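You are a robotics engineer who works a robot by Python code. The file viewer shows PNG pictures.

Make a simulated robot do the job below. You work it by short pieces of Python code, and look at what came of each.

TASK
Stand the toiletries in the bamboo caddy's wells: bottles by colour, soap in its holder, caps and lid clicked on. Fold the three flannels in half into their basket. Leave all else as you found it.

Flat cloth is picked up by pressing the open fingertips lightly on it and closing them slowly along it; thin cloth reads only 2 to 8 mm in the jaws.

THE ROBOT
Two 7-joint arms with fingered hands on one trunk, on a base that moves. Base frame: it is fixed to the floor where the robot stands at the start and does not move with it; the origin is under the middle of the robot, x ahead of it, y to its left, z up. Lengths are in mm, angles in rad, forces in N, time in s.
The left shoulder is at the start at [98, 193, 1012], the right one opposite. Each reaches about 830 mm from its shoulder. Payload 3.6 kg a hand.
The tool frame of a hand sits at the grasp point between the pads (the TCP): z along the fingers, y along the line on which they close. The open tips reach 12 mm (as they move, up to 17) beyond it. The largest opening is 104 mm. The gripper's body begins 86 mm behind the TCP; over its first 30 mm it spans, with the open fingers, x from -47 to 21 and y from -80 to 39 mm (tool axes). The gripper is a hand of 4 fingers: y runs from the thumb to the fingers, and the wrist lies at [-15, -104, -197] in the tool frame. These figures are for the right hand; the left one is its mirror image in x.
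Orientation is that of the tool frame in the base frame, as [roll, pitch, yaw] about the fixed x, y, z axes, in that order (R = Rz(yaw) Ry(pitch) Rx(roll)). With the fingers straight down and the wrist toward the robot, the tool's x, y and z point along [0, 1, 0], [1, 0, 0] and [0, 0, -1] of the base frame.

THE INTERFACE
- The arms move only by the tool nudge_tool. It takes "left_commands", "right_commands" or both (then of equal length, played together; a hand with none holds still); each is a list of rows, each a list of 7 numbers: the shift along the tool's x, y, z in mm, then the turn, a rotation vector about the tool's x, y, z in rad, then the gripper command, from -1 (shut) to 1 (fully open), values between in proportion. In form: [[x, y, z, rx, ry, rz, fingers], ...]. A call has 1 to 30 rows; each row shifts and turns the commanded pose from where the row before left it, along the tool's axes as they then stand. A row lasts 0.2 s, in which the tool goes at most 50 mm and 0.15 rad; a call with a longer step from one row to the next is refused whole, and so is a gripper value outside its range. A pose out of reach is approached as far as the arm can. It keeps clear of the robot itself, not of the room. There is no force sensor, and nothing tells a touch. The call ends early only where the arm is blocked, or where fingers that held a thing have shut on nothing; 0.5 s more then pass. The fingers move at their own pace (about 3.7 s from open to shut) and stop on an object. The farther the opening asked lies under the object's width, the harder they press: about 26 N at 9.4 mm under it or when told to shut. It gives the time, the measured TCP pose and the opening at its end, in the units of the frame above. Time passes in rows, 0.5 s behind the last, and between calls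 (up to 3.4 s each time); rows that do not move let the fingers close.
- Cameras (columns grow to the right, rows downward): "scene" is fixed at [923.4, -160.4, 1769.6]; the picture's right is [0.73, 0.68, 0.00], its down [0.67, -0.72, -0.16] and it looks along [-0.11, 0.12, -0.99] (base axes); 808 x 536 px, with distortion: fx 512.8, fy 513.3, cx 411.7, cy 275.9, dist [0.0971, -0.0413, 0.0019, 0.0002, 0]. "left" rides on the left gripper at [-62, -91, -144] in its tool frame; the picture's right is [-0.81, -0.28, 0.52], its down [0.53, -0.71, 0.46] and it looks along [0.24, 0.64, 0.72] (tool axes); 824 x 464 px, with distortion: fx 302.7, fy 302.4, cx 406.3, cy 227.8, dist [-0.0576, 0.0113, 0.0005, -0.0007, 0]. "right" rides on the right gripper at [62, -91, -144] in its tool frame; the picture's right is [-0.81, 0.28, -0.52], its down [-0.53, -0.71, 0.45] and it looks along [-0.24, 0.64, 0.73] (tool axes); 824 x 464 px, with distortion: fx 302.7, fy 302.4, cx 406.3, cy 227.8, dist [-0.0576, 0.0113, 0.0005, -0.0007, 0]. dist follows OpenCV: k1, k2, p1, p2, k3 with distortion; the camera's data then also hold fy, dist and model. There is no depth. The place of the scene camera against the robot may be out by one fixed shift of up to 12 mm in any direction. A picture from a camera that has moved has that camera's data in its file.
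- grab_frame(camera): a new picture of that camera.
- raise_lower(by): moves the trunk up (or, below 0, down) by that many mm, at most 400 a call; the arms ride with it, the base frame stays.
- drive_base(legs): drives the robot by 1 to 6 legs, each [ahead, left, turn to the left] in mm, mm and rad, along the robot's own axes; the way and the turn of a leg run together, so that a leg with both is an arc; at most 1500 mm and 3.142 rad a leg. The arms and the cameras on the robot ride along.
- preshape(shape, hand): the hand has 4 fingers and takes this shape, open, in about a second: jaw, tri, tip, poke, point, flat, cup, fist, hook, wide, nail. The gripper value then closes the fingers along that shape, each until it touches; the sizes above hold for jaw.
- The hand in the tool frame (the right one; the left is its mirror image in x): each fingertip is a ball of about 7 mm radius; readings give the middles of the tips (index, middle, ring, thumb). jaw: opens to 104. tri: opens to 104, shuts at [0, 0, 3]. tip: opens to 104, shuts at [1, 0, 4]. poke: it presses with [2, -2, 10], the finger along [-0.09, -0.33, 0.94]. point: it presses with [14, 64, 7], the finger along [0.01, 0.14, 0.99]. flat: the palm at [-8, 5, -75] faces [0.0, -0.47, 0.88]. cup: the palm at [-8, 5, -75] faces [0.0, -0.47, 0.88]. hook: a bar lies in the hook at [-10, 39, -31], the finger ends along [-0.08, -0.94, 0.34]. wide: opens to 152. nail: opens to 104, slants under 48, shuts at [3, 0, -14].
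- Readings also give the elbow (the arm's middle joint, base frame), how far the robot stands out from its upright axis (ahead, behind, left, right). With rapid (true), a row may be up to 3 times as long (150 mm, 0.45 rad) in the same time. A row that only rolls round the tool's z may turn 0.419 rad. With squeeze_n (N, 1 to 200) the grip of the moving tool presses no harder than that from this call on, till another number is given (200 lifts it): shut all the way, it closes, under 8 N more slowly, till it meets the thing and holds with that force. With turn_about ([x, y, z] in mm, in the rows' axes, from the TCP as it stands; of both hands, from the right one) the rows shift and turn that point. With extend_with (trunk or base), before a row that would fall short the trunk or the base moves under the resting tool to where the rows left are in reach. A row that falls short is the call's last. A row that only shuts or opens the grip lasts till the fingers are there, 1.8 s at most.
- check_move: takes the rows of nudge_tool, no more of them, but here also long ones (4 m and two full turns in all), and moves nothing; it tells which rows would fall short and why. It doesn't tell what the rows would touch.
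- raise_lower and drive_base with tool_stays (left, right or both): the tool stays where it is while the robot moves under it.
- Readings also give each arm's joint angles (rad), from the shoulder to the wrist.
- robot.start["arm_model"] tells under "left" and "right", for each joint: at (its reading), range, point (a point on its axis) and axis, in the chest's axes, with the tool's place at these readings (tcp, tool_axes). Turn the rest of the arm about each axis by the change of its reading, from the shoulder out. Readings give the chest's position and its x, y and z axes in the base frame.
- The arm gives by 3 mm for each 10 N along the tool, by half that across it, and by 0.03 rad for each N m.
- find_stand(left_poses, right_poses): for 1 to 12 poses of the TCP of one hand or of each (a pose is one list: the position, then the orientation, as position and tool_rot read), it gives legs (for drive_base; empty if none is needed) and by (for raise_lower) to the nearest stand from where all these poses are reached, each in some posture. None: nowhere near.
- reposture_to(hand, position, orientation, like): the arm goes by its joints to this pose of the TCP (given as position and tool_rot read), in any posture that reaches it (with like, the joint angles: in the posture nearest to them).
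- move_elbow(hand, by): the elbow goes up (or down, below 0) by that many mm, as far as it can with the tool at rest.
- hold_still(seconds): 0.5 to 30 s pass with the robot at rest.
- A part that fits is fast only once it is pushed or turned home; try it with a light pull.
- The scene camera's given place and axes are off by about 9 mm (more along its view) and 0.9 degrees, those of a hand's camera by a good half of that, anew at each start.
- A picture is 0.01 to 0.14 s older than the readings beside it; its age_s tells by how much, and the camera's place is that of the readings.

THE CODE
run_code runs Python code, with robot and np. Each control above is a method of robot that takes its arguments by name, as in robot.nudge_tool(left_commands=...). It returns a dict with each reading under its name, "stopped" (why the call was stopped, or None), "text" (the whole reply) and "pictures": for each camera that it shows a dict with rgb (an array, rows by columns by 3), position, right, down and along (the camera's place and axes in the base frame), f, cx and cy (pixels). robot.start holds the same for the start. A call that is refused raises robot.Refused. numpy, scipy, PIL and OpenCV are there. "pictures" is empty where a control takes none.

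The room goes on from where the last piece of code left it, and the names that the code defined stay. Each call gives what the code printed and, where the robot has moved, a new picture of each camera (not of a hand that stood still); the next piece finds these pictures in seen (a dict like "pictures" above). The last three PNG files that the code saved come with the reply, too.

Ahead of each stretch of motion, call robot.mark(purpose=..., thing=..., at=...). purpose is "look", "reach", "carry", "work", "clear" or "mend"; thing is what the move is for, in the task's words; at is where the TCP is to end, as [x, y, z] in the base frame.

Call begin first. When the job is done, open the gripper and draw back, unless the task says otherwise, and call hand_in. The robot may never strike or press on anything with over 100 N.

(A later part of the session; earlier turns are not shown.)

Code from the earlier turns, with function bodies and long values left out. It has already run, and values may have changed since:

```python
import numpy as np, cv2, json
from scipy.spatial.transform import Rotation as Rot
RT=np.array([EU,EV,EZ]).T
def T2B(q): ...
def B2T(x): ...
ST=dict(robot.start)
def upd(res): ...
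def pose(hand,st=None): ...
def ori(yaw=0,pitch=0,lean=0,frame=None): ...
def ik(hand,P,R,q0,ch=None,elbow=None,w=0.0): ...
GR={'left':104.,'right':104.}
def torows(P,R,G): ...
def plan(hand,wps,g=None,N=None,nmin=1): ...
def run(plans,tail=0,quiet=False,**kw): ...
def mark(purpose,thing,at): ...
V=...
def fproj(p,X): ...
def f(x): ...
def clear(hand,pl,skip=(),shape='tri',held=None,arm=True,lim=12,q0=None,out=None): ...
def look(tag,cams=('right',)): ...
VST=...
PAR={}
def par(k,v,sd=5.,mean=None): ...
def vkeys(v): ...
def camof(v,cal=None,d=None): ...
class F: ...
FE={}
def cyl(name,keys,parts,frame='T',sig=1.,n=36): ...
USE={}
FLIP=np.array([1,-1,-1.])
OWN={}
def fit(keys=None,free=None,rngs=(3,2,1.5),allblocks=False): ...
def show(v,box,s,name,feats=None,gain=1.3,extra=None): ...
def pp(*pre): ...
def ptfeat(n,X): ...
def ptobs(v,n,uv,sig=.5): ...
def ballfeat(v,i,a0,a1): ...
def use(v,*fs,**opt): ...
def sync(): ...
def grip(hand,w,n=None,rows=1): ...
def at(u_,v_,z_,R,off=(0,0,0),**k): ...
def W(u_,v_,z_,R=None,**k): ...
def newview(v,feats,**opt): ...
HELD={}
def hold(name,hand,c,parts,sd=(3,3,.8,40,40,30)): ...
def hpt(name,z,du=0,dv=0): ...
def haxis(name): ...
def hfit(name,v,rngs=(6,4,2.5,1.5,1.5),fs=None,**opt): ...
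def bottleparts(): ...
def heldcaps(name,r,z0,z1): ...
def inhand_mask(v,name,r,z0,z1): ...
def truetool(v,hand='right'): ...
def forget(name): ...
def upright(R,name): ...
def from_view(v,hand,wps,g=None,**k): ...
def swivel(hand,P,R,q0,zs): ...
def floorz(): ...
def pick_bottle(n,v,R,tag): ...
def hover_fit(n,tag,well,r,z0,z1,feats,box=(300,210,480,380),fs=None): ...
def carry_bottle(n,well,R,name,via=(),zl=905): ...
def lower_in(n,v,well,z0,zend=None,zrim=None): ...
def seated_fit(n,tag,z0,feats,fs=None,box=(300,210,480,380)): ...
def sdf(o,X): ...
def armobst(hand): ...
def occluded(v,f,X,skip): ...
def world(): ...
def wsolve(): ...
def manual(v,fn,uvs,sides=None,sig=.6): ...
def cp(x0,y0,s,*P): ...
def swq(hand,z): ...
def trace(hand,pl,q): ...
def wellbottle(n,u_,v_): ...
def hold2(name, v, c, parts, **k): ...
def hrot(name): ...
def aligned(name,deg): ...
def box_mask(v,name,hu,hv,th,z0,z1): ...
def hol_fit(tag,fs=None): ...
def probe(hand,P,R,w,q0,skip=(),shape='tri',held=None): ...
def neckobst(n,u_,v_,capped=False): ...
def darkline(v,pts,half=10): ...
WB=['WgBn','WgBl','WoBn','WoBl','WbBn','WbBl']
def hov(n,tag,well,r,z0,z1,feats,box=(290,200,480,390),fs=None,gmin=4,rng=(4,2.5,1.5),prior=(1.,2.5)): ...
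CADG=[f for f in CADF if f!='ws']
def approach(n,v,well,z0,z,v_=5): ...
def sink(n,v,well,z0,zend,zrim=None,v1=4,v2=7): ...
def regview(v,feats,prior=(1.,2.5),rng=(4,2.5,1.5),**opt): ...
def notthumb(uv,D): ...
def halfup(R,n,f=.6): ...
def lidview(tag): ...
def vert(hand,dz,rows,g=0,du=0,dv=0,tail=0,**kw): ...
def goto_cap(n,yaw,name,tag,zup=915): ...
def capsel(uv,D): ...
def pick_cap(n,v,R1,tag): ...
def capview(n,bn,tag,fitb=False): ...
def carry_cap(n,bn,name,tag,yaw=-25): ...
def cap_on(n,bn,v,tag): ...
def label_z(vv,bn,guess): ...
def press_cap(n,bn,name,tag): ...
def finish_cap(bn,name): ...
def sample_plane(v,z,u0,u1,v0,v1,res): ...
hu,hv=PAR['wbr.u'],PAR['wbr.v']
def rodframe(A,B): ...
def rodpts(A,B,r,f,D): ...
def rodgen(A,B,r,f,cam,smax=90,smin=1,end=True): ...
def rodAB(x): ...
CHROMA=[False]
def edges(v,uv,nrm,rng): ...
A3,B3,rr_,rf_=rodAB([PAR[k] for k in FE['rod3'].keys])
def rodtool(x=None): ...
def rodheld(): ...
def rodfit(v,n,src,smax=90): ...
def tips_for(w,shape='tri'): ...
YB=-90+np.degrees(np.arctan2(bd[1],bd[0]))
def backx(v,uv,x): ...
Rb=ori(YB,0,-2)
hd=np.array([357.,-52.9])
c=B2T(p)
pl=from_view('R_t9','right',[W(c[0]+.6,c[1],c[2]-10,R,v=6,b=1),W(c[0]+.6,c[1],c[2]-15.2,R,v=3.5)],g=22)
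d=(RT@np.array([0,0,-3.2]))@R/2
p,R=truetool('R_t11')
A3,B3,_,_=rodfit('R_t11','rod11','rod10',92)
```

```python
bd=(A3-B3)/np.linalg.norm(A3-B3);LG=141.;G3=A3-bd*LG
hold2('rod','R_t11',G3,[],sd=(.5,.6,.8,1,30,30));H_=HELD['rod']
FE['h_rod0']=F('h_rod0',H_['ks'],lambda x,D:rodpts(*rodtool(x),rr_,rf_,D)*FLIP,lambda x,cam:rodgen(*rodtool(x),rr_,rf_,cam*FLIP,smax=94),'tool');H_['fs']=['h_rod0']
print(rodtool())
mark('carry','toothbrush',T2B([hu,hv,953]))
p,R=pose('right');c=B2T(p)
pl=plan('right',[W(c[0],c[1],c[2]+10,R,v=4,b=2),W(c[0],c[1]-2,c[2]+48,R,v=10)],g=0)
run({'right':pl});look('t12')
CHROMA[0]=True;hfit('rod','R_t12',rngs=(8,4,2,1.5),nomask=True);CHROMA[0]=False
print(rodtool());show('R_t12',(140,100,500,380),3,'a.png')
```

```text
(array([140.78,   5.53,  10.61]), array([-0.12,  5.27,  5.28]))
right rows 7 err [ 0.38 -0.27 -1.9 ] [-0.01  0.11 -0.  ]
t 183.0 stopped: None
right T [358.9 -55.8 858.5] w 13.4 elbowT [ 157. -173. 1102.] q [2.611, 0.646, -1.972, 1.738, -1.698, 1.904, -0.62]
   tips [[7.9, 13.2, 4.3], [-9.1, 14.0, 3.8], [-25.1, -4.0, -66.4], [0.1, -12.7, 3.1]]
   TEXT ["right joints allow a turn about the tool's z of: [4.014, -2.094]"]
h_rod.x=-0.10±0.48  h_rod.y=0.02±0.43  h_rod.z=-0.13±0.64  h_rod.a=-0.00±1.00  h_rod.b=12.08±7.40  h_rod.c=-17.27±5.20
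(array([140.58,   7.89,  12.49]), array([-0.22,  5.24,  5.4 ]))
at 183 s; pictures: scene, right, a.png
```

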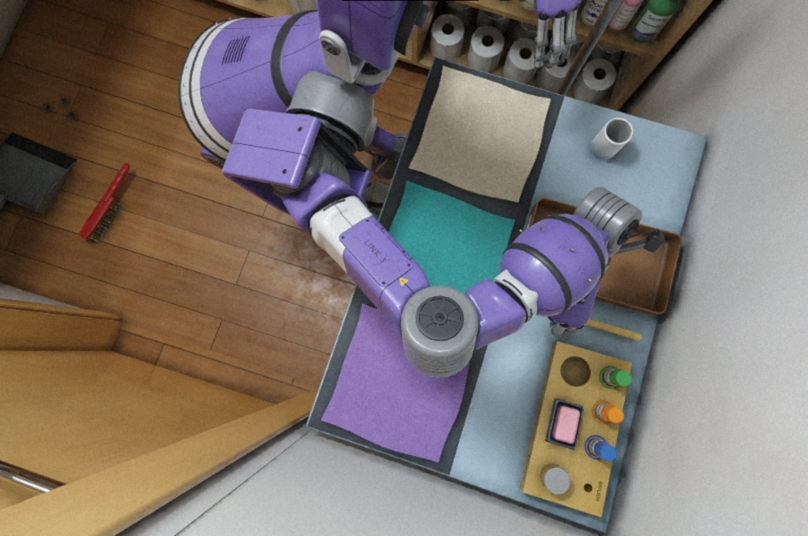

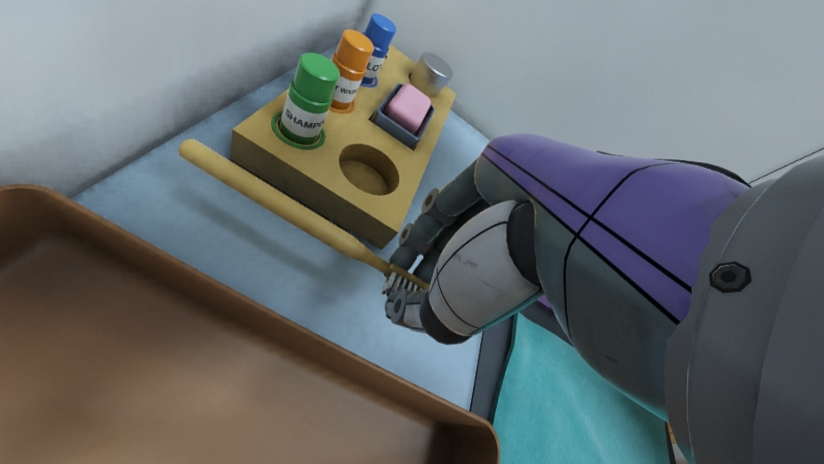

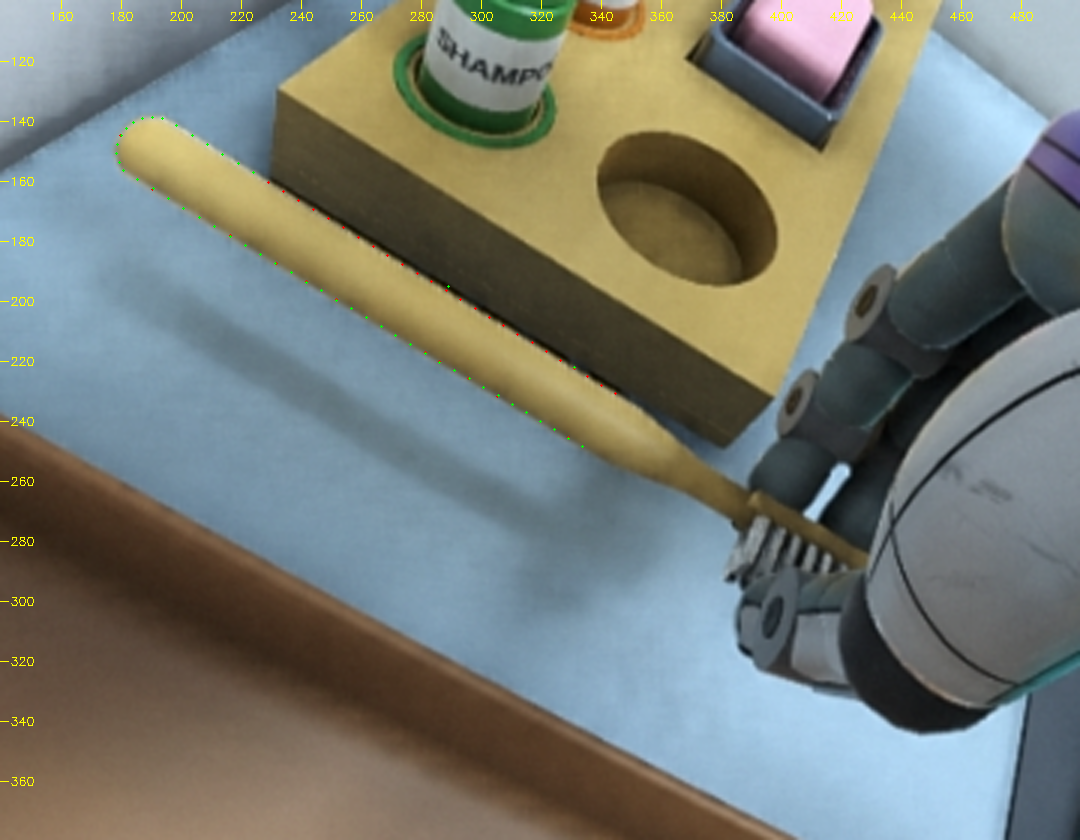

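```python
def rodup(R0):
    A,B=rodtool();a=R0@(A-B)/np.linalg.norm(A-B);ax=np.cross(a,[0,0,-1.]);s=np.linalg.norm(ax)
    return Rot.from_rotvec(ax/s*np.arcsin(s)).as_matrix()@R0
Aend,Bg=rodtool();Rv=rodup(ori(-5,0,87))
p,R=pose('right');c=B2T(p)
wps=[W(360,-75,935,ori(-76,-4,14),v=22,b=50),W(385,-205,1003,ori(-40,-3,55),v=26,b=60),at(455,-308,880,Rv,Aend,v=22,b=20),at(hu,hv,846,Rv,Aend,v=10)]
pl=plan('right',wps,g=0)
q=clear('right',(pl[0],pl[1],pl[2]*0+14),held=[(Aend,Bg,6)],lim=30)
qq=np.array(ST['right_joint angles'])
for P_,R_ in zip(pl[0],pl[1]):
    qq,e,E,Wp=ik('right',P_,R_,qq);print(B2T(P_).round(),'end',B2T(P_+R_@Aend).round(),'elbow',B2T(E).round(),qq,round(e,1))
rows=torows(*pl)
print(robot.check_move(right_commands=rows+[[*((np.array([0,0,-34.]))@Rv),0,0,0,-1]])['text'][:700])
```

```text
clear {'back': (14.8, 24), 'basket': (20.0, 0), 'caddy': (5.6, 24), 'bB': (9.0, 16), 'oB': (13.3, 13), 'gB': (3.9, 10), 'holder': (24.8, 15), 'bBn': (9.4, 16), 'oBn': (13.6, 13), 'gBn': (-3.6, 10), 'soap': (15.8, 15), 'jar': (17.3, 20)} rows 24 ikerr 0.0 elbow [ 134. -189. 1129.] q [ 2.79  0.67 -2.56  1.41 -2.58  1.39 -2.66]
[359. -56. 858.] end [500. -58. 852.] elbow [ 157. -174. 1102.] [ 2.61  0.65 -1.97  1.74 -1.7   1.9  -0.62] 0.0
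[359. -58. 866.] end [500. -57. 855.] elbow [ 156. -174. 1105.] [ 2.62  0.65 -1.97  1.72 -1.68  1.91 -0.67] 0.0
[359. -62. 883.] end [499. -55. 863.] elbow [ 153. -174. 1112.] [ 2.65  0.65 -1.95  1.67 -1.65  1.94 -0.8 ] 0.0
[360. -67. 903.] end [497. -53. 872.] elbow [ 151. -172. 1119.] [ 2.68  0.64 -1.94  1.6  -1.62  1.97 -0.95] 0.0
[361. -76. 922.] end [494. -54. 881.] elbow [ 150. -170. 1126.] [ 2.7   0.63 -1.94  1.52 -1.6   2.   -1.12] 0.0
[363. -87. 937.] end [490. -58. 884.] elbow [ 149. -162. 1138.] [ 2.75  0.6  -2.    1.44 -1.58  2.01 -1.29] 0.0
[ 365. -102.  949.] end [485. -65. 884.] elbow [ 150. -151. 1148.] [ 2.78  0.56 -2.08  1.38 -1.59  2.01 -1.46] 0.0
[ 369. -119.  958.] end [479. -77. 882.] elbow [ 151. -145. 1152.] [ 2.8   0.53 -2.13  1.33 -1.63  2.01 -1.63] 0.0
[ 372. -137.  968.] end [472. -90. 880.] elbow [ 152. -140. 1154.] [ 2.81  0.52 -2.17  1.29 -1.68  2.   -1.8 ] 0.0
[ 375. -155.  977.] end [ 464. -105.  878.] elbow [ 153. -137. 1156.] [ 2.81  0.5  -2.21  1.26 -1.73  1.99 -1.96] 0.0
[ 380. -173.  985.] end [ 455. -122.  877.] elbow [ 153. -135. 1158.] [ 2.82  0.49 -2.25  1.24 -1.79  1.97 -2.12] 0.0
[ 385. -190.  993.] end [ 447. -140.  877.] elbow [ 153. -133. 1158.] [ 2.83  0.49 -2.29  1.22 -1.84  1.93 -2.26] 0.0
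[ 392. -207.  999.] end [ 441. -159.  876.] elbow [ 153. -134. 1159.] [ 2.83  0.48 -2.33  1.22 -1.89  1.89 -2.38] 0.0
[ 399. -222. 1004.] end [ 439. -179.  876.] elbow [ 148. -139. 1162.] [ 2.85  0.5  -2.38  1.28 -1.97  1.83 -2.44] 0.0
[ 407. -237. 1008.] end [ 439. -201.  876.] elbow [ 143. -146. 1164.] [ 2.87  0.52 -2.43  1.34 -2.05  1.77 -2.49] 0.0
[ 416. -251. 1012.] end [ 441. -223.  875.] elbow [ 138. -153. 1165.] [ 2.89  0.54 -2.47  1.4  -2.14  1.7  -2.53] 0.0
[ 426. -266. 1014.] end [ 444. -247.  875.] elbow [ 132. -161. 1166.] [ 2.91  0.57 -2.53  1.45 -2.23  1.63 -2.57] 0.0
[ 436. -280. 1017.] end [ 448. -271.  877.] elbow [ 126. -172. 1165.] [ 2.92  0.61 -2.57  1.5  -2.34  1.56 -2.61] 0.0
[ 444. -293. 1019.] end [ 452. -292.  877.] elbow [ 119. -187. 1158.] [ 2.92  0.66 -2.57  1.54 -2.47  1.51 -2.66] 0.0
[ 449. -299. 1017.] end [ 454. -303.  876.] elbow [ 116. -195. 1152.] [ 2.91  0.69 -2.57  1.56 -2.54  1.48 -2.69] 0.0
[ 454. -304. 1014.] end [ 459. -309.  873.] elbow [ 117. -196. 1148.] [ 2.9   0.7  -2.57  1.54 -2.56  1.46 -2.69] 0.0
[ 460. -308. 1008.] end [ 465. -314.  867.] elbow [ 121. -195. 1143.] [ 2.87  0.69 -2.57  1.51 -2.57  1.44 -2.69] 0.0
[ 465. -312. 1001.] end [ 470. -317.  860.] elbow [ 126. -193. 1139.] [ 2.84  0.69 -2.57  1.48 -2.57  1.42 -2.68] 0.0
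[ 471. -315.  994.] end [ 476. -321.  852.] elbow [ 130. -191. 1133.] [ 2.82  0.68 -2.56  1.44 -2.58  1.41 -2.67] 0.0
[ 476. -318.  987.] end [ 480. -324.  846.] elbow [ 134. -189. 1129.] [ 2.79  0.67 -2.56  1.41 -2.58  1.39 -2.66] 0.0
every row is in reach
right fingertips at the last pose, as now bent (base frame): [[1283.0, -119.0, 946.0], [1283.0, -118.0, 963.0], [1244.0, -60.0, 983.0], [1258.0, -127.0, 955.0]]
at 183 s; pictures: scene
```

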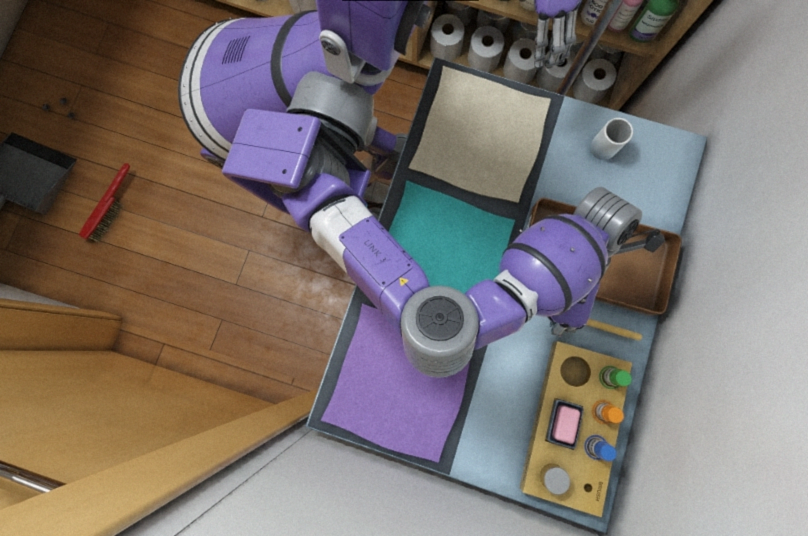

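```python
wps=[W(352,-85,925,ori(-62,-8,8),v=24,b=50),W(375,-205,1008,ori(-26,-6,48),v=28,b=60),at(444,-312,886,Rv,Aend,v=24,b=20),at(hu,hv,846,Rv,Aend,v=11)]
pl=plan('right',wps,g=0)
q=clear('right',(pl[0],pl[1],pl[2]*0+14),held=[(Aend,Bg,6)],lim=30)
qq=np.array(ST['right_joint angles'])
for P_,R_ in zip(pl[0],pl[1]):
    qq,e,E,Wp=ik('right',P_,R_,qq);print(B2T(P_).round(),'end',B2T(P_+R_@Aend).round(),'elbow',B2T(E).round(),qq,round(e,1))
rows=torows(*pl)
print(robot.check_move(right_commands=rows+[[*((np.array([0,0,-34.]))@Rv),0,0,0,-1]])['text'][:700])
```

```text
clear {'back': (14.8, 24), 'basket': (20.0, 0), 'caddy': (5.6, 24), 'bB': (23.1, 16), 'oB': (29.2, 14), 'gB': (29.5, 11), 'bBn': (21.8, 16), 'oBn': (27.1, 14), 'gBn': (22.8, 11), 'soap': (21.2, 16), 'jar': (12.8, 20)} rows 24 ikerr 0.0 elbow [ 133. -194. 1122.] q [ 2.77  0.7  -2.51  1.41 -2.61  1.41 -2.69]
[359. -56. 858.] end [500. -58. 852.] elbow [ 157. -174. 1102.] [ 2.61  0.65 -1.97  1.74 -1.7   1.9  -0.62] 0.0
[358. -58. 863.] end [499. -55. 854.] elbow [ 154. -177. 1104.] [ 2.62  0.66 -1.97  1.74 -1.7   1.9  -0.67] 0.0
[357. -63. 874.] end [497. -50. 860.] elbow [ 147. -185. 1109.] [ 2.65  0.69 -1.96  1.75 -1.69  1.89 -0.78] 0.0
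[356. -70. 891.] end [492. -42. 870.] elbow [ 136. -195. 1114.] [ 2.68  0.73 -1.94  1.74 -1.69  1.88 -0.95] 0.0
[354. -79. 908.] end [485. -34. 880.] elbow [ 127. -204. 1119.] [ 2.72  0.77 -1.93  1.72 -1.67  1.87 -1.14] 0.0
[354. -90. 923.] end [478. -30. 889.] elbow [ 119. -211. 1122.] [ 2.74  0.79 -1.91  1.69 -1.66  1.86 -1.34] 0.0
[ 356. -104.  937.] end [471. -37. 891.] elbow [ 121. -204. 1129.] [ 2.77  0.77 -1.94  1.63 -1.69  1.9  -1.5 ] 0.0
[ 359. -121.  950.] end [464. -48. 890.] elbow [ 123. -199. 1136.] [ 2.79  0.74 -1.97  1.59 -1.73  1.92 -1.66] 0.0
[ 362. -138.  961.] end [457. -61. 890.] elbow [ 123. -194. 1141.] [ 2.81  0.72 -2.    1.55 -1.77  1.93 -1.83] 0.0
[ 365. -155.  973.] end [448. -76. 890.] elbow [ 123. -191. 1146.] [ 2.83  0.71 -2.04  1.52 -1.82  1.93 -1.98] 0.0
[ 369. -172.  984.] end [439. -93. 890.] elbow [ 122. -189. 1150.] [ 2.85  0.7  -2.07  1.5  -1.87  1.92 -2.14] 0.0
[ 374. -189.  994.] end [ 430. -112.  889.] elbow [ 121. -188. 1154.] [ 2.87  0.69 -2.11  1.48 -1.92  1.89 -2.28] 0.0
[ 381. -206. 1002.] end [ 423. -133.  889.] elbow [ 120. -187. 1156.] [ 2.88  0.69 -2.15  1.47 -1.98  1.85 -2.42] 0.0
[ 388. -222. 1009.] end [ 423. -159.  887.] elbow [ 118. -188. 1157.] [ 2.89  0.69 -2.21  1.5  -2.06  1.82 -2.5 ] 0.0
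[ 397. -238. 1014.] end [ 424. -187.  885.] elbow [ 116. -191. 1157.] [ 2.9   0.7  -2.26  1.53 -2.16  1.77 -2.56] 0.0
[ 406. -255. 1017.] end [ 427. -216.  883.] elbow [ 114. -194. 1156.] [ 2.91  0.71 -2.32  1.55 -2.25  1.72 -2.62] 0.0
[ 417. -271. 1020.] end [ 431. -246.  882.] elbow [ 111. -199. 1154.] [ 2.92  0.72 -2.38  1.57 -2.35  1.66 -2.67] 0.0
[ 427. -287. 1024.] end [ 436. -276.  883.] elbow [ 107. -204. 1152.] [ 2.92  0.74 -2.45  1.59 -2.46  1.59 -2.71] 0.0
[ 435. -298. 1024.] end [ 441. -298.  883.] elbow [ 105. -208. 1149.] [ 2.93  0.75 -2.5   1.61 -2.55  1.54 -2.73] 0.0
[ 440. -303. 1023.] end [ 445. -309.  881.] elbow [ 105. -210. 1147.] [ 2.92  0.76 -2.52  1.61 -2.6   1.51 -2.73] 0.0
[ 448. -309. 1017.] end [ 453. -314.  876.] elbow [ 110. -208. 1143.] [ 2.89  0.75 -2.52  1.57 -2.6   1.48 -2.73] 0.0
[ 455. -311. 1010.] end [ 460. -317.  868.] elbow [ 116. -205. 1138.] [ 2.86  0.74 -2.52  1.53 -2.61  1.46 -2.72] 0.0
[ 462. -314. 1002.] end [ 467. -319.  861.] elbow [ 122. -201. 1133.] [ 2.83  0.72 -2.52  1.49 -2.61  1.44 -2.71] 0.0
[ 469. -316.  994.] end [ 474. -322.  853.] elbow [ 128. -198. 1127.] [ 2.8   0.71 -2.52  1.45 -2.61  1.42 -2.7 ] 0.0
[ 476. -318.  987.] end [ 480. -324.  846.] elbow [ 133. -194. 1122.] [ 2.77  0.7  -2.51  1.41 -2.61  1.41 -2.69] 0.0
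every row is in reach
right fingertips at the last pose, as now bent (base frame): [[1283.0, -119.0, 946.0], [1283.0, -118.0, 963.0], [1245.0, -60.0, 983.0], [1259.0, -127.0, 955.0]]
at 183 s; pictures: scene
```

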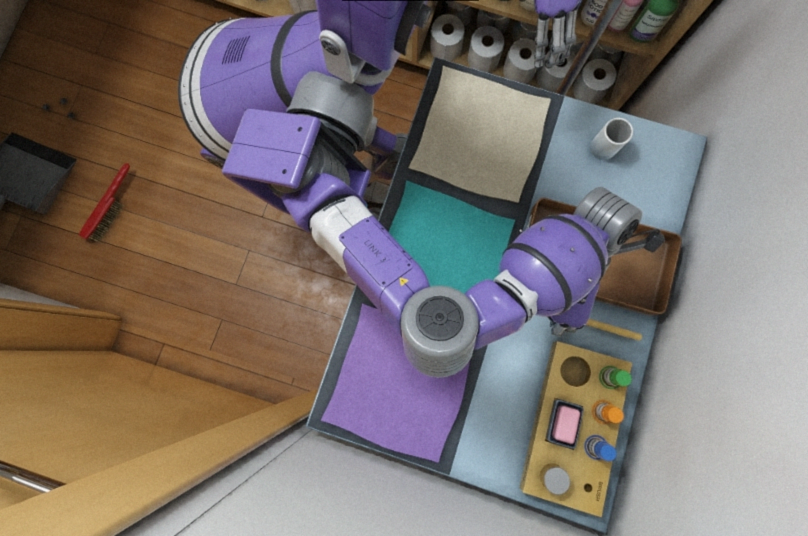

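```python
wps=[W(352,-85,925,ori(-62,-8,8),v=24,b=50),W(375,-205,1008,ori(-26,-6,48),v=28,b=60),at(446,-312,888,Rv,Aend,v=24,b=20),at(hu-2,hv,862,Rv,Aend,v=12)]
pl=plan('right',wps,g=0)
q=clear('right',(pl[0],pl[1],pl[2]*0+14),held=[(Aend,Bg,6)],lim=20)
run({'right':pl},tail=1);look('t13',('right','scene','left'))
forget('rod');CHROMA[0]=True;hfit('rod','R_t13',rngs=(6,3,2,1.5),nomask=True);CHROMA[0]=False
print(rodtool());show('R_t13',(100,80,500,380),3,'a.png',CADG)
```

```text
clear {'back': (16.8, 23), 'jar': (17.5, 20)} rows 23 ikerr 0.0 elbow [ 128. -196. 1130.] q [ 2.81  0.7  -2.51  1.42 -2.6   1.41 -2.72]
right rows 24 err [-0.71  0.59  1.35] [-0.43 -0.44 -0.06]
t 188.0 stopped: None
right T [ 472.9 -317.2 1004.5] w 13.4 elbowT [ 126. -211. 1106.] q [2.71, 0.78, -2.32, 1.428, -2.719, 1.464, -2.813]
   tips [[7.9, 13.2, 4.3], [-9.1, 14.0, 3.8], [-25.1, -4.0, -66.4], [0.1, -12.7, 3.1]]
   TEXT ["right joints allow a turn about the tool's z of: [0.524, -0.175]"]
h_rod.x=0.15±0.48  h_rod.y=0.20±0.44  h_rod.z=-0.40±0.64  h_rod.a=-0.00±1.00  h_rod.b=5.27±7.76  h_rod.c=-5.22±5.48
(array([140.89,   6.04,  11.77]), array([0.02, 5.07, 5.67]))
at 188 s; pictures: scene, right, a.png
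```

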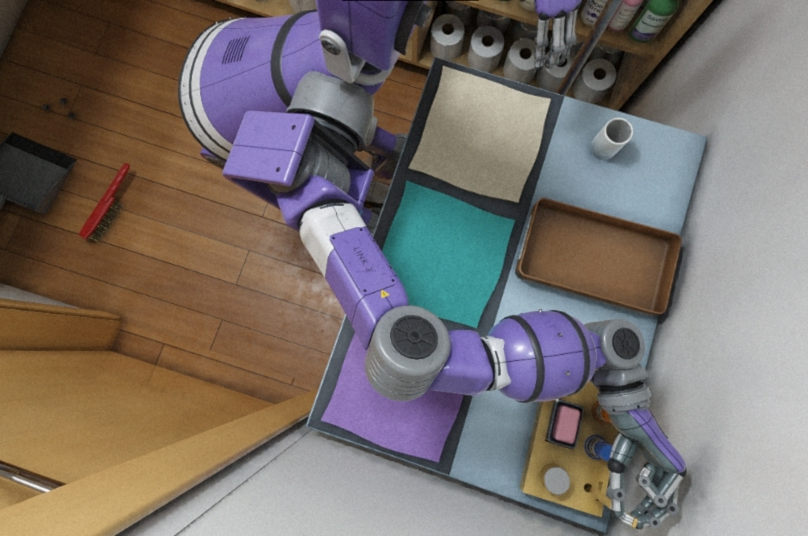

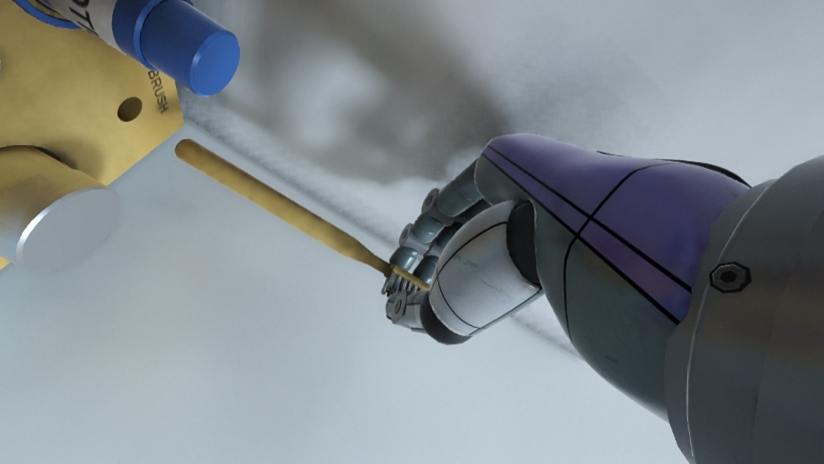

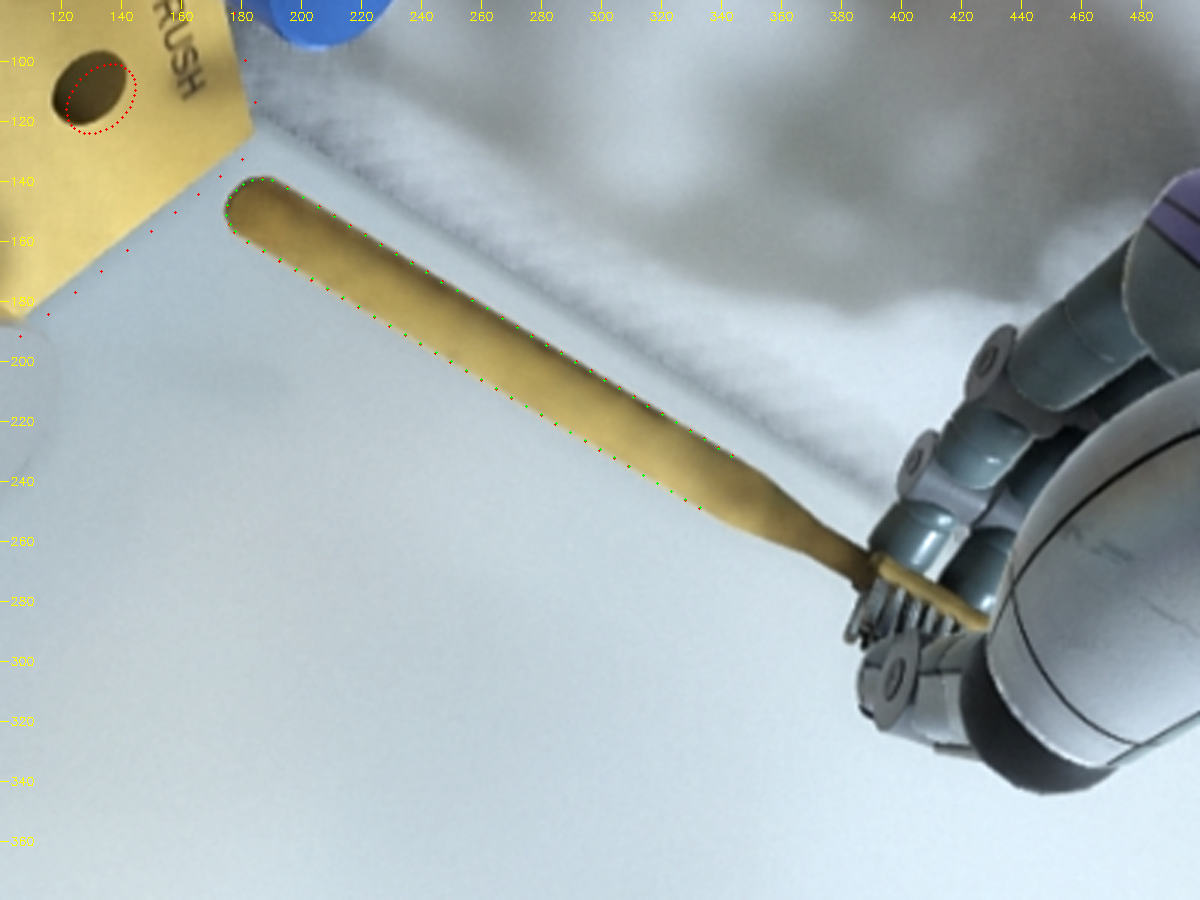

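```python
print([ (k,round(v,1)) for k,v in PAR.items() if k.startswith(('lid','J','jar','W.'))])
for n,u_,v_,r_,z0,z1 in[('Kb',PAR['WbB.u'],PAR['WbB.v'],PAR['cap.r'],872,890),('Kl',421,-326.5,PAR['lid.r'],853,862)]:
    par(n+'.u',u_,1.5);par(n+'.v',v_,1.5);par(n+'.r',r_,.3);par(n+'.z0',z0,.1);par(n+'.z1',z1,1.5)
    cyl(n,[n+'.u',n+'.v',n+'.r',n+'.z0',n+'.z1'],['top','sil'])
OWN['Kb']=('bB','bBn');OWN['Kl']=('jar',)
ks=[(v,n) for v in['R_t1','R_t2','R_t4','R_t7','R_t8','R_t12'] for n in('Kb','Kl')]+[(v,'Kl') for v in('R_d3','R_d4','R_e3','R_e4')]
for v,n in ks: use(v,n,gmin=5)
fit(ks,lambda k:k.startswith(('Kb.','Kl.')),rngs=(2.5,2,1.5));pp('Kb.');pp('Kl.')
regview('R_t13',['cad','wbr','wbuds','wbR','wb','WbBl','Kb','Kl'],prior=(2.,6.),rng=(7,5,3,2,1.5),gmin=5)
print([round(PAR[k],2) for k in vkeys('R_t13')])
p,R=truetool('R_t13');A_,B_=rodtool();print('end',B2T(p+R@A_),'grip',B2T(p+R@B_),'hole',hu,hv)
show('R_t13',(0,0,300,290),4,'a.png')
ss=np.linspace(0,1,8)[:,None]
V['S_t13'];vkeys('S_t13');regview_s=None
show('S_t13',(570,460,650,535),13,'b.png',['wbr','cad','Kl'],extra=fproj(camof('S_t13'),p+(A_*(1-ss)+B_*ss)@R.T))
```

```text
[('lid.u', np.float64(316.0)), ('lid.v', np.float64(-308.5)), ('lid.r', np.float64(20.9)), ('lid.z', np.float64(815.2)), ('W.zs', np.float64(871.5)), ('W.zn', np.float64(882.8)), ('W.l0', np.float64(841.2)), ('W.l1', np.float64(863.5)), ('jar.u', np.float64(499.6)), ('jar.v', np.float64(206.7)), ('jar.r', np.float64(19.6)), ('jar.zs', 840.0), ('jar.zn', np.float64(847.6)), ('jar.rn', np.float64(16.7)), ('J.u', np.float64(420.5)), ('J.v', np.float64(-326.4)), ('J.zn', np.float64(857.6)), ('J.zs', np.float64(849.6))]
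Kb.u=477.05±0.20  Kb.v=-256.50±0.75  Kb.r=12.30±0.08  Kb.z0=872.00±0.10  Kb.z1=888.94±0.29
Kl.u=419.71±0.08  Kl.v=-325.91±0.35  Kl.r=21.01±0.08  Kl.z0=853.00±0.10  Kl.z1=862.87±0.19
R_t13 told-fit [ 2.7  -0.4  -1.27]
[np.float64(-0.71), np.float64(-0.48), np.float64(-0.08), np.float64(4.0), np.float64(-15.96), np.float64(-8.44)]
end [ 476.29 -323.16  864.54] grip [ 474.68 -322.95 1005.53] hole 480.34247873309266 -323.6491830251603
at 188 s; pictures: a.png, b.png
```

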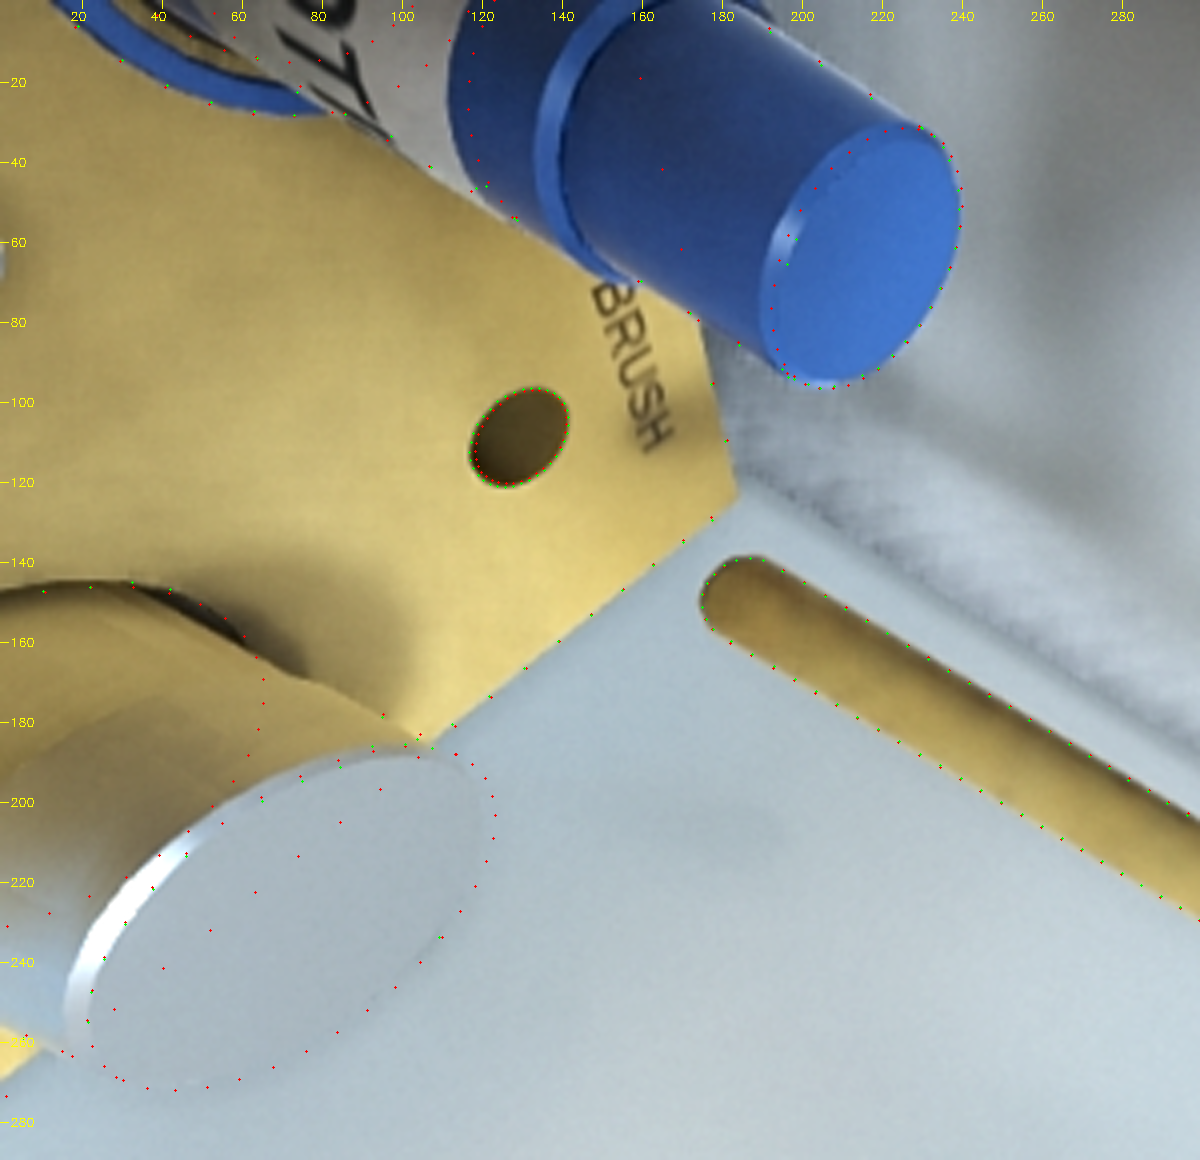

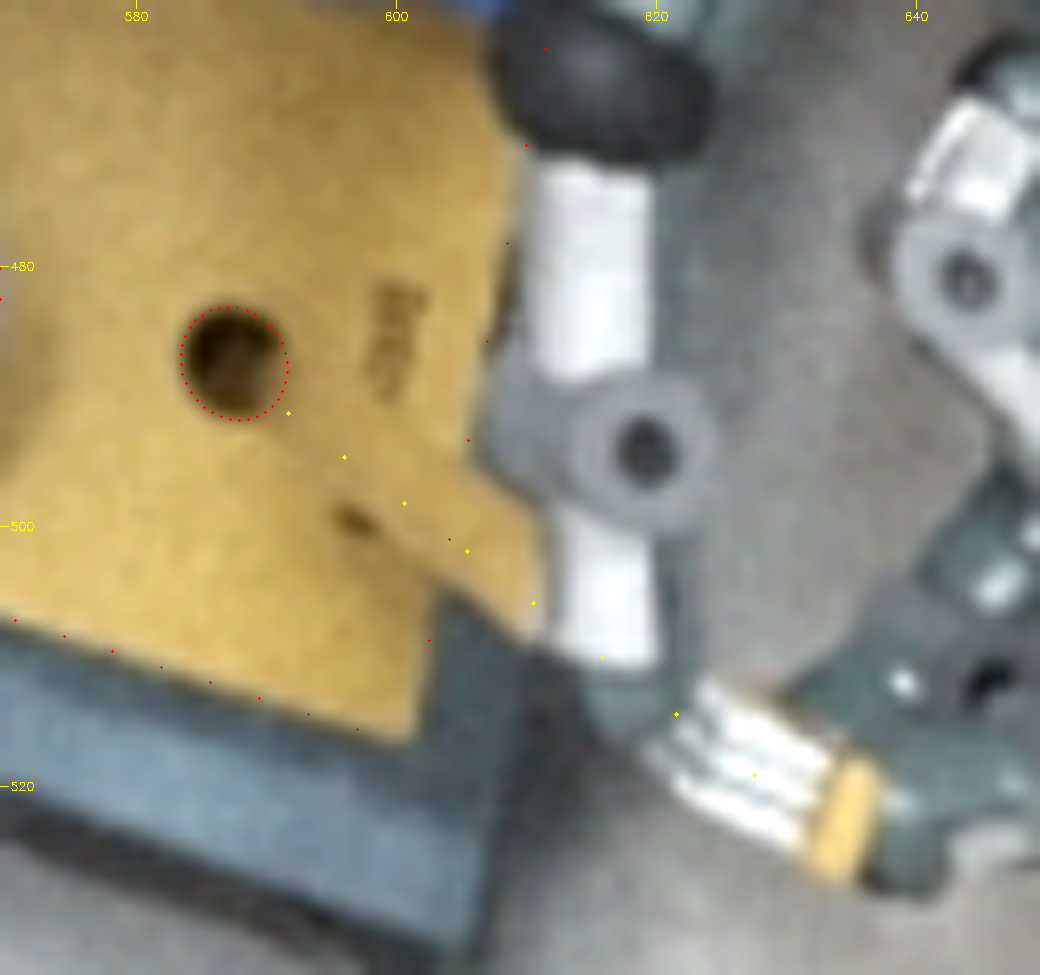

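```python
p,R=truetool('R_t13');Aend,Bg=rodtool();Rv=rodup(R)
pl=from_view('R_t13','right',[at(hu,hv,846,Rv,Aend,v=7,b=2),at(hu,hv,838,Rv,Aend,v=4)],g=0)
run({'right':pl},tail=1);look('t14',('right','scene'))
def carry_offsets(v,src,sd=(.7,2.5)):
    vkeys(v)
    for i in range(6): par(f'{v}:{i}',PAR[f'{src}:{i}'],sd[i//3])
def reg2(v,src,feats,rng=(3,2,1.5),**opt):
    newview(v,feats,**opt);carry_offsets(v,src)
    fit([k for k in USE if k[0]==v and not k[1].startswith('h_')],free=lambda k:k.startswith(v+':'),rngs=rng)
    print(v,'told-fit',(pose(V[v][0],VST[v])[0]-truetool(v)[0])@RT,[round(PAR[k],2) for k in vkeys(v)])
reg2('R_t14','R_t13',['cad','wbuds','wbR','wb','WbBl','Kb','Kl'],gmin=5)
forget('rod');CHROMA[0]=True;hfit('rod','R_t14',rngs=(2,1.5),nomask=True,sel=lambda uv,D:D[:,1]>30);CHROMA[0]=False
p,R=truetool('R_t14');A_,B_=rodtool();print(A_,'end',B2T(p+R@A_),'grip',B2T(p+R@B_),'hole',hu,hv)
show('R_t14',(100,70,260,220),7,'a.png',['wbr'])
```

```text
right rows 6 err [ 2.24 -0.34 -1.5 ] [0.22 1.28 0.52]
t 189.2 stopped: None
right T [ 478.1 -317.9  977.8] w 13.4 elbowT [ 134. -208. 1095.] q [2.655, 0.763, -2.325, 1.396, -2.723, 1.45, -2.782]
   tips [[7.9, 13.2, 4.3], [-9.1, 14.0, 3.8], [-25.1, -4.0, -66.4], [0.1, -12.7, 3.1]]
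   TEXT ["right joints allow a turn about the tool's z of: [0.524, -0.175]"]
R_t14 told-fit [ 2.26 -0.09 -1.4 ] [np.float64(-0.1), np.float64(-0.75), np.float64(-0.47), np.float64(2.26), np.float64(-17.84), np.float64(-8.33)]
h_rod.x=-0.01±0.50  h_rod.y=0.13±0.46  h_rod.z=-0.47±0.65  h_rod.a=-0.00±1.00  h_rod.b=22.75±19.51  h_rod.c=-16.17±13.48
[140.58   7.6   14.33] end [ 480.63 -326.75  838.06] grip [ 480.38 -323.98  979.03] hole 480.34247873309266 -323.6491830251603
at 189 s; pictures: scene, right, a.png
```

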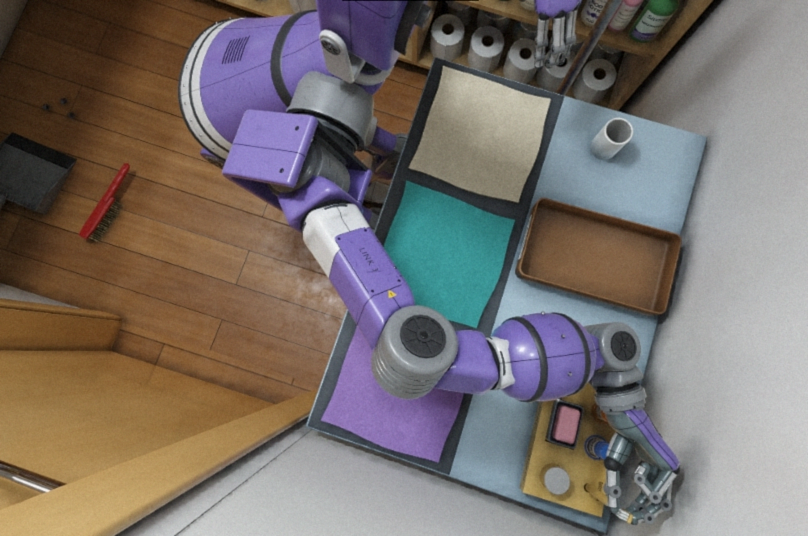

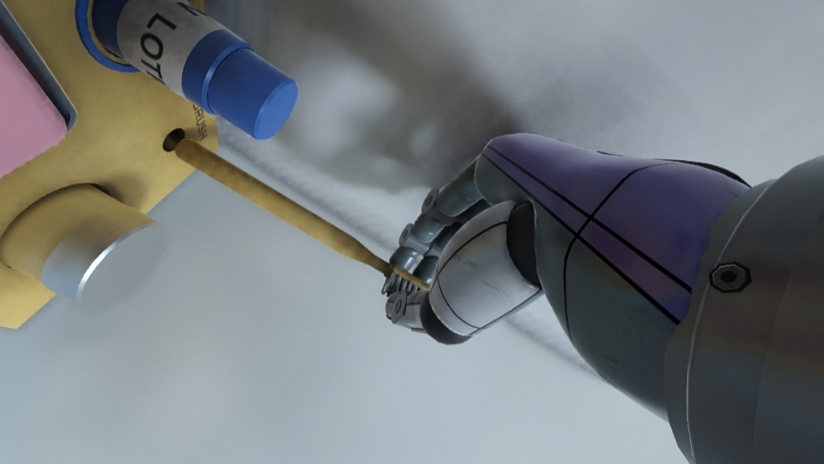

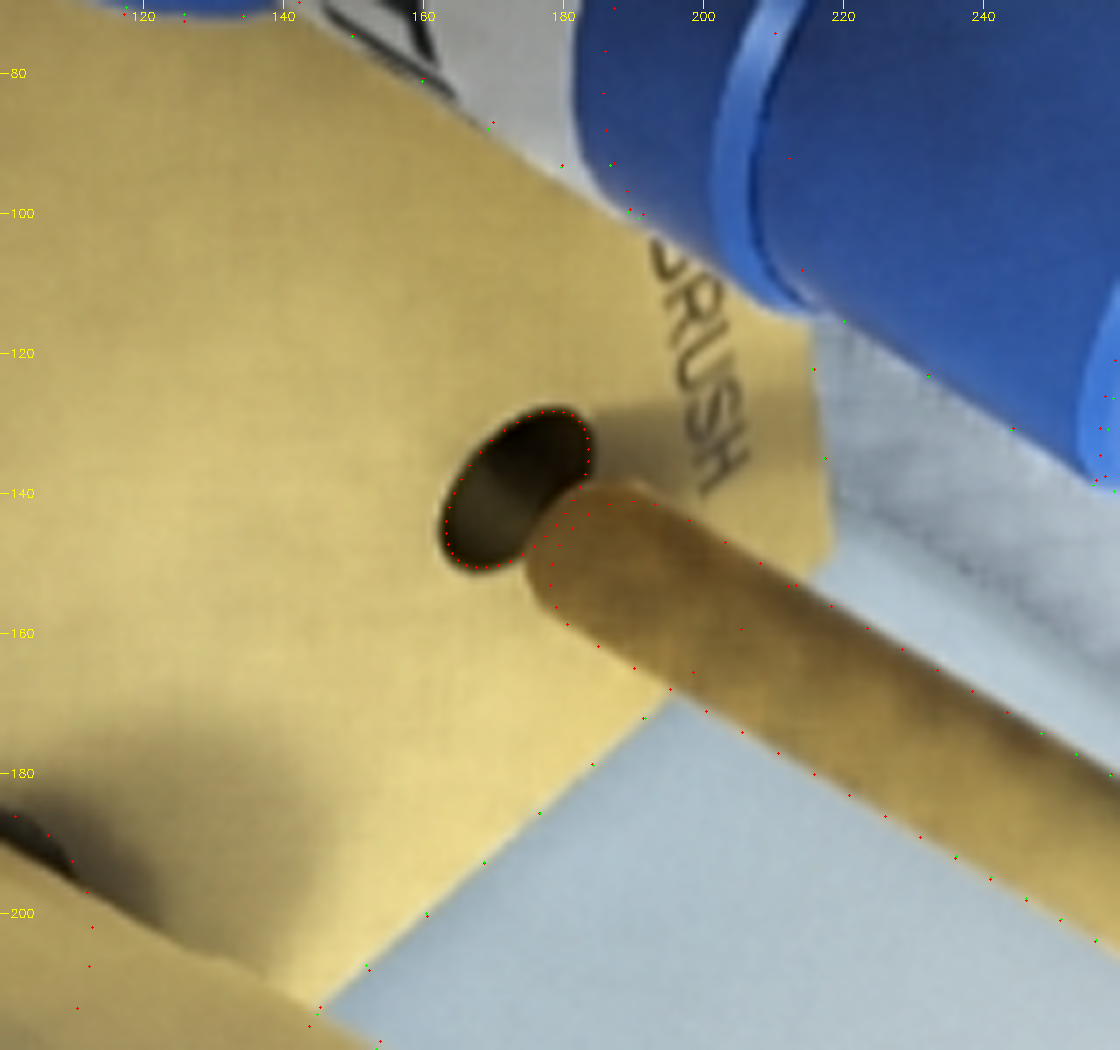

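```python
forget('rod');use('R_t13','h_rod0',nomask=True);CHROMA[0]=True;fit([('R_t13','h_rod0')],lambda k:k.startswith('h_rod'),rngs=(4,2,1.5));CHROMA[0]=False
A_,B_=rodtool();p,R=truetool('R_t14');print(A_,'end',B2T(p+R@A_),'grip',B2T(p+R@B_),'hole',hu,hv)
forget('rod');hfit('rod','R_t14',rngs=(2,1.5,1.5),nomask=True,gmin=5)
A2_,B2_=rodtool();print(A2_,'end',B2T(p+R@A2_),'grip',B2T(p+R@B2_))
show('R_t14',(100,70,260,220),7,'a.png',['wbr'])
ss=np.linspace(0,1,8)[:,None];vkeys('S_t14')
show('S_t14',(570,460,650,535),13,'b.png',['wbr','cad'],extra=fproj(camof('S_t14'),p+(A_*(1-ss)+B_*ss)@R.T))
```

```text
[140.89   6.05  11.77] end [ 479.33 -324.05  837.88] grip [ 480.32 -323.9   978.88] hole 480.34247873309266 -323.6491830251603
h_rod.x=0.13±0.47  h_rod.y=0.14±0.42  h_rod.z=-0.24±0.61  h_rod.a=-0.00±1.00  h_rod.b=0.28±7.55  h_rod.c=-2.21±5.10
[140.9   5.7  10.9] end [ 479.06 -323.15  837.91] grip [ 480.4  -323.76  978.9 ]
at 189 s; pictures: a.png, b.png
```

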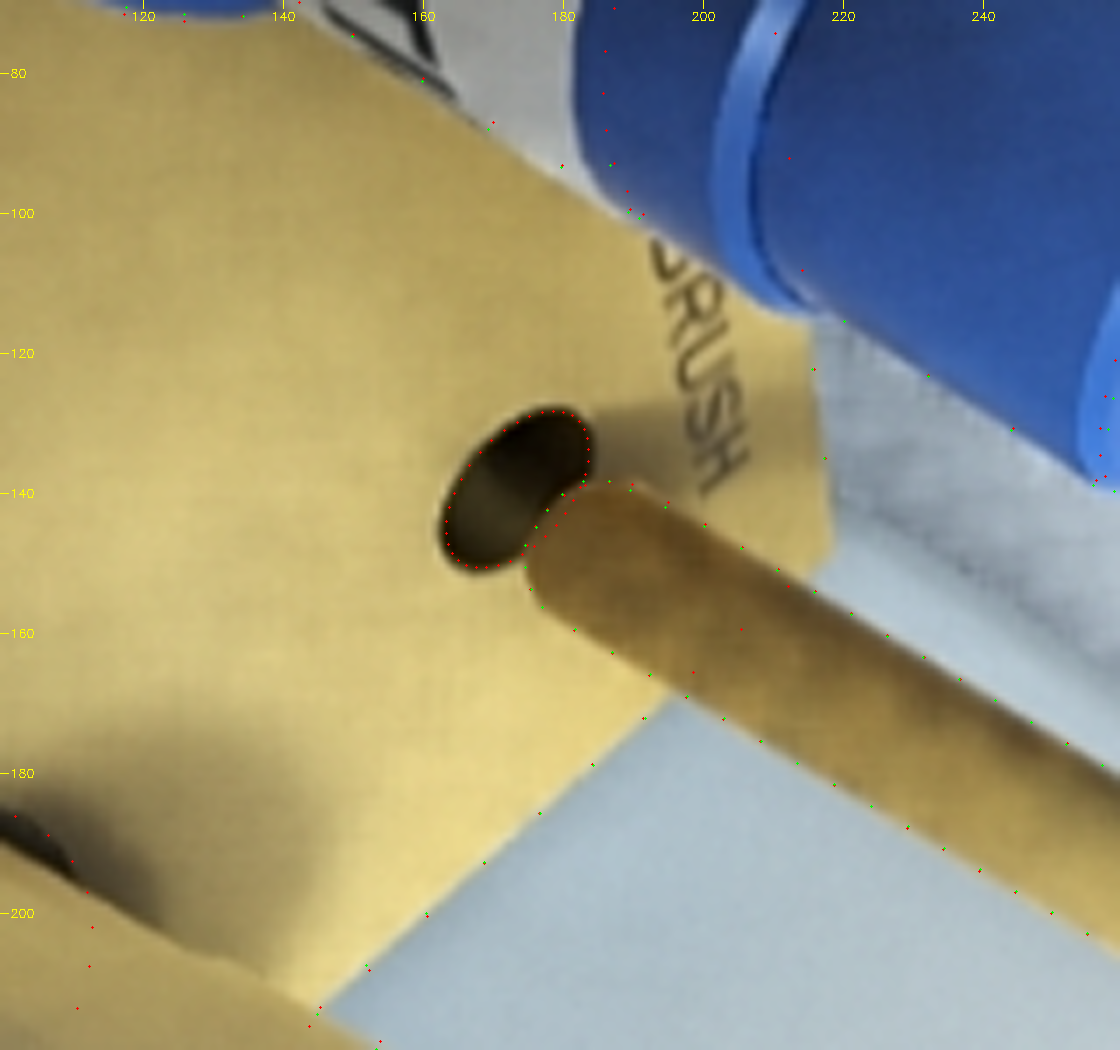

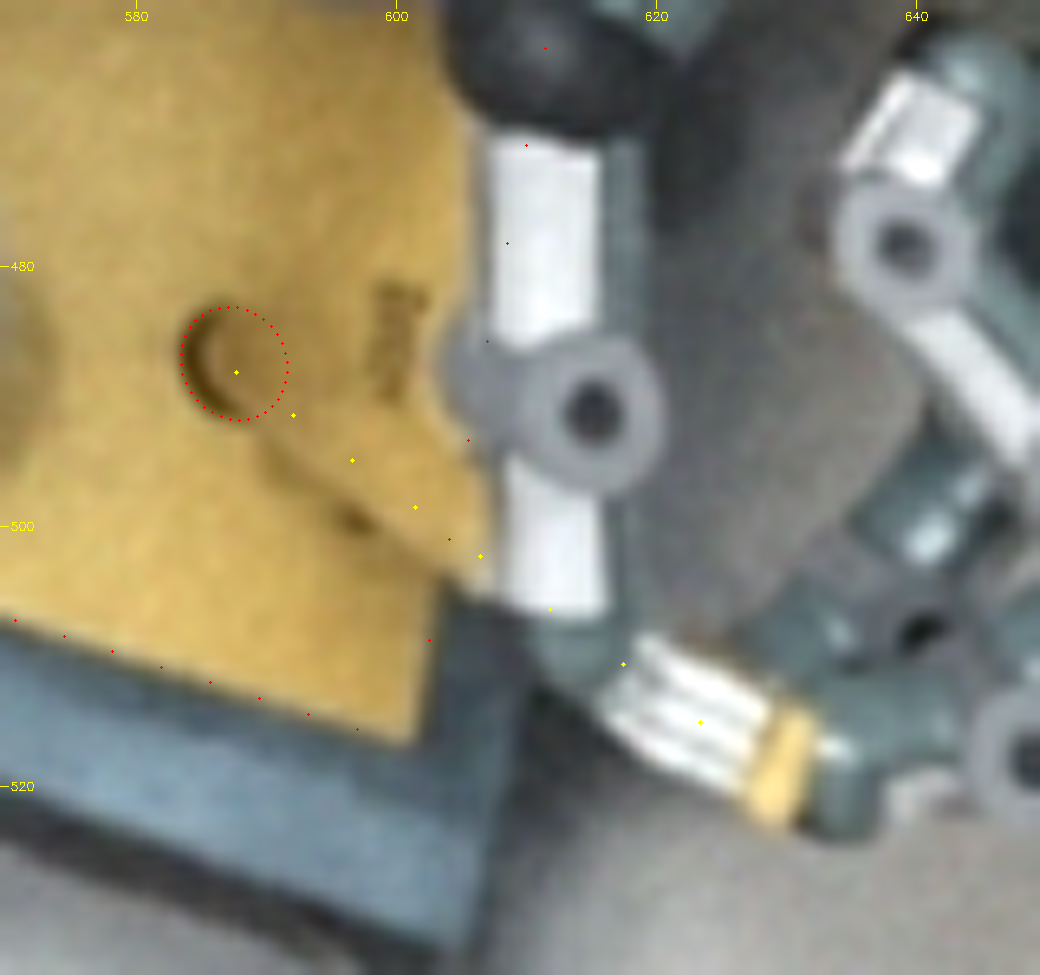

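```python
vert('right',-3,1,du=.9,dv=-.4);vert('right',-7,3);look('t15',('right','scene'))
reg2('R_t15','R_t14',['cad','wbuds','wbR','wb','WbBl','Kb','Kl'],gmin=5)
p,R=truetool('R_t15');A_,B_=rodtool();print(A_,'end',B2T(p+R@A_),'grip',B2T(p+R@B_),'hole',hu,hv)
show('R_t15',(150,90,420,310),4,'a.png',['wbr','h_rod0'])
```

```text
asked (0.9, -0.4, -3) went [ 1.24 -0.9  -3.3 ] stopped None w 13.4 [[7.9, 13.2, 4.3], [-9.1, 14.0, 3.8], [-25.1, -4.0, -66.4], [0.1, -12.7, 3.1]]
asked (0, 0, -7) went [-0.28  0.35 -6.6 ] stopped None w 13.4 [[7.9, 13.2, 4.3], [-9.1, 14.0, 3.8], [-25.1, -4.0, -66.4], [0.1, -12.7, 3.1]]
R_t15 told-fit [ 1.87  0.23 -1.3 ] [np.float64(0.44), np.float64(-0.72), np.float64(-0.76), np.float64(0.18), np.float64(-18.41), np.float64(-9.21)]
[140.9   5.7  10.9] end [ 480.38 -324.31  827.91] grip [ 481.75 -324.63  968.9 ] hole 480.34247873309266 -323.6491830251603
at 191 s; pictures: scene, right, a.png
```

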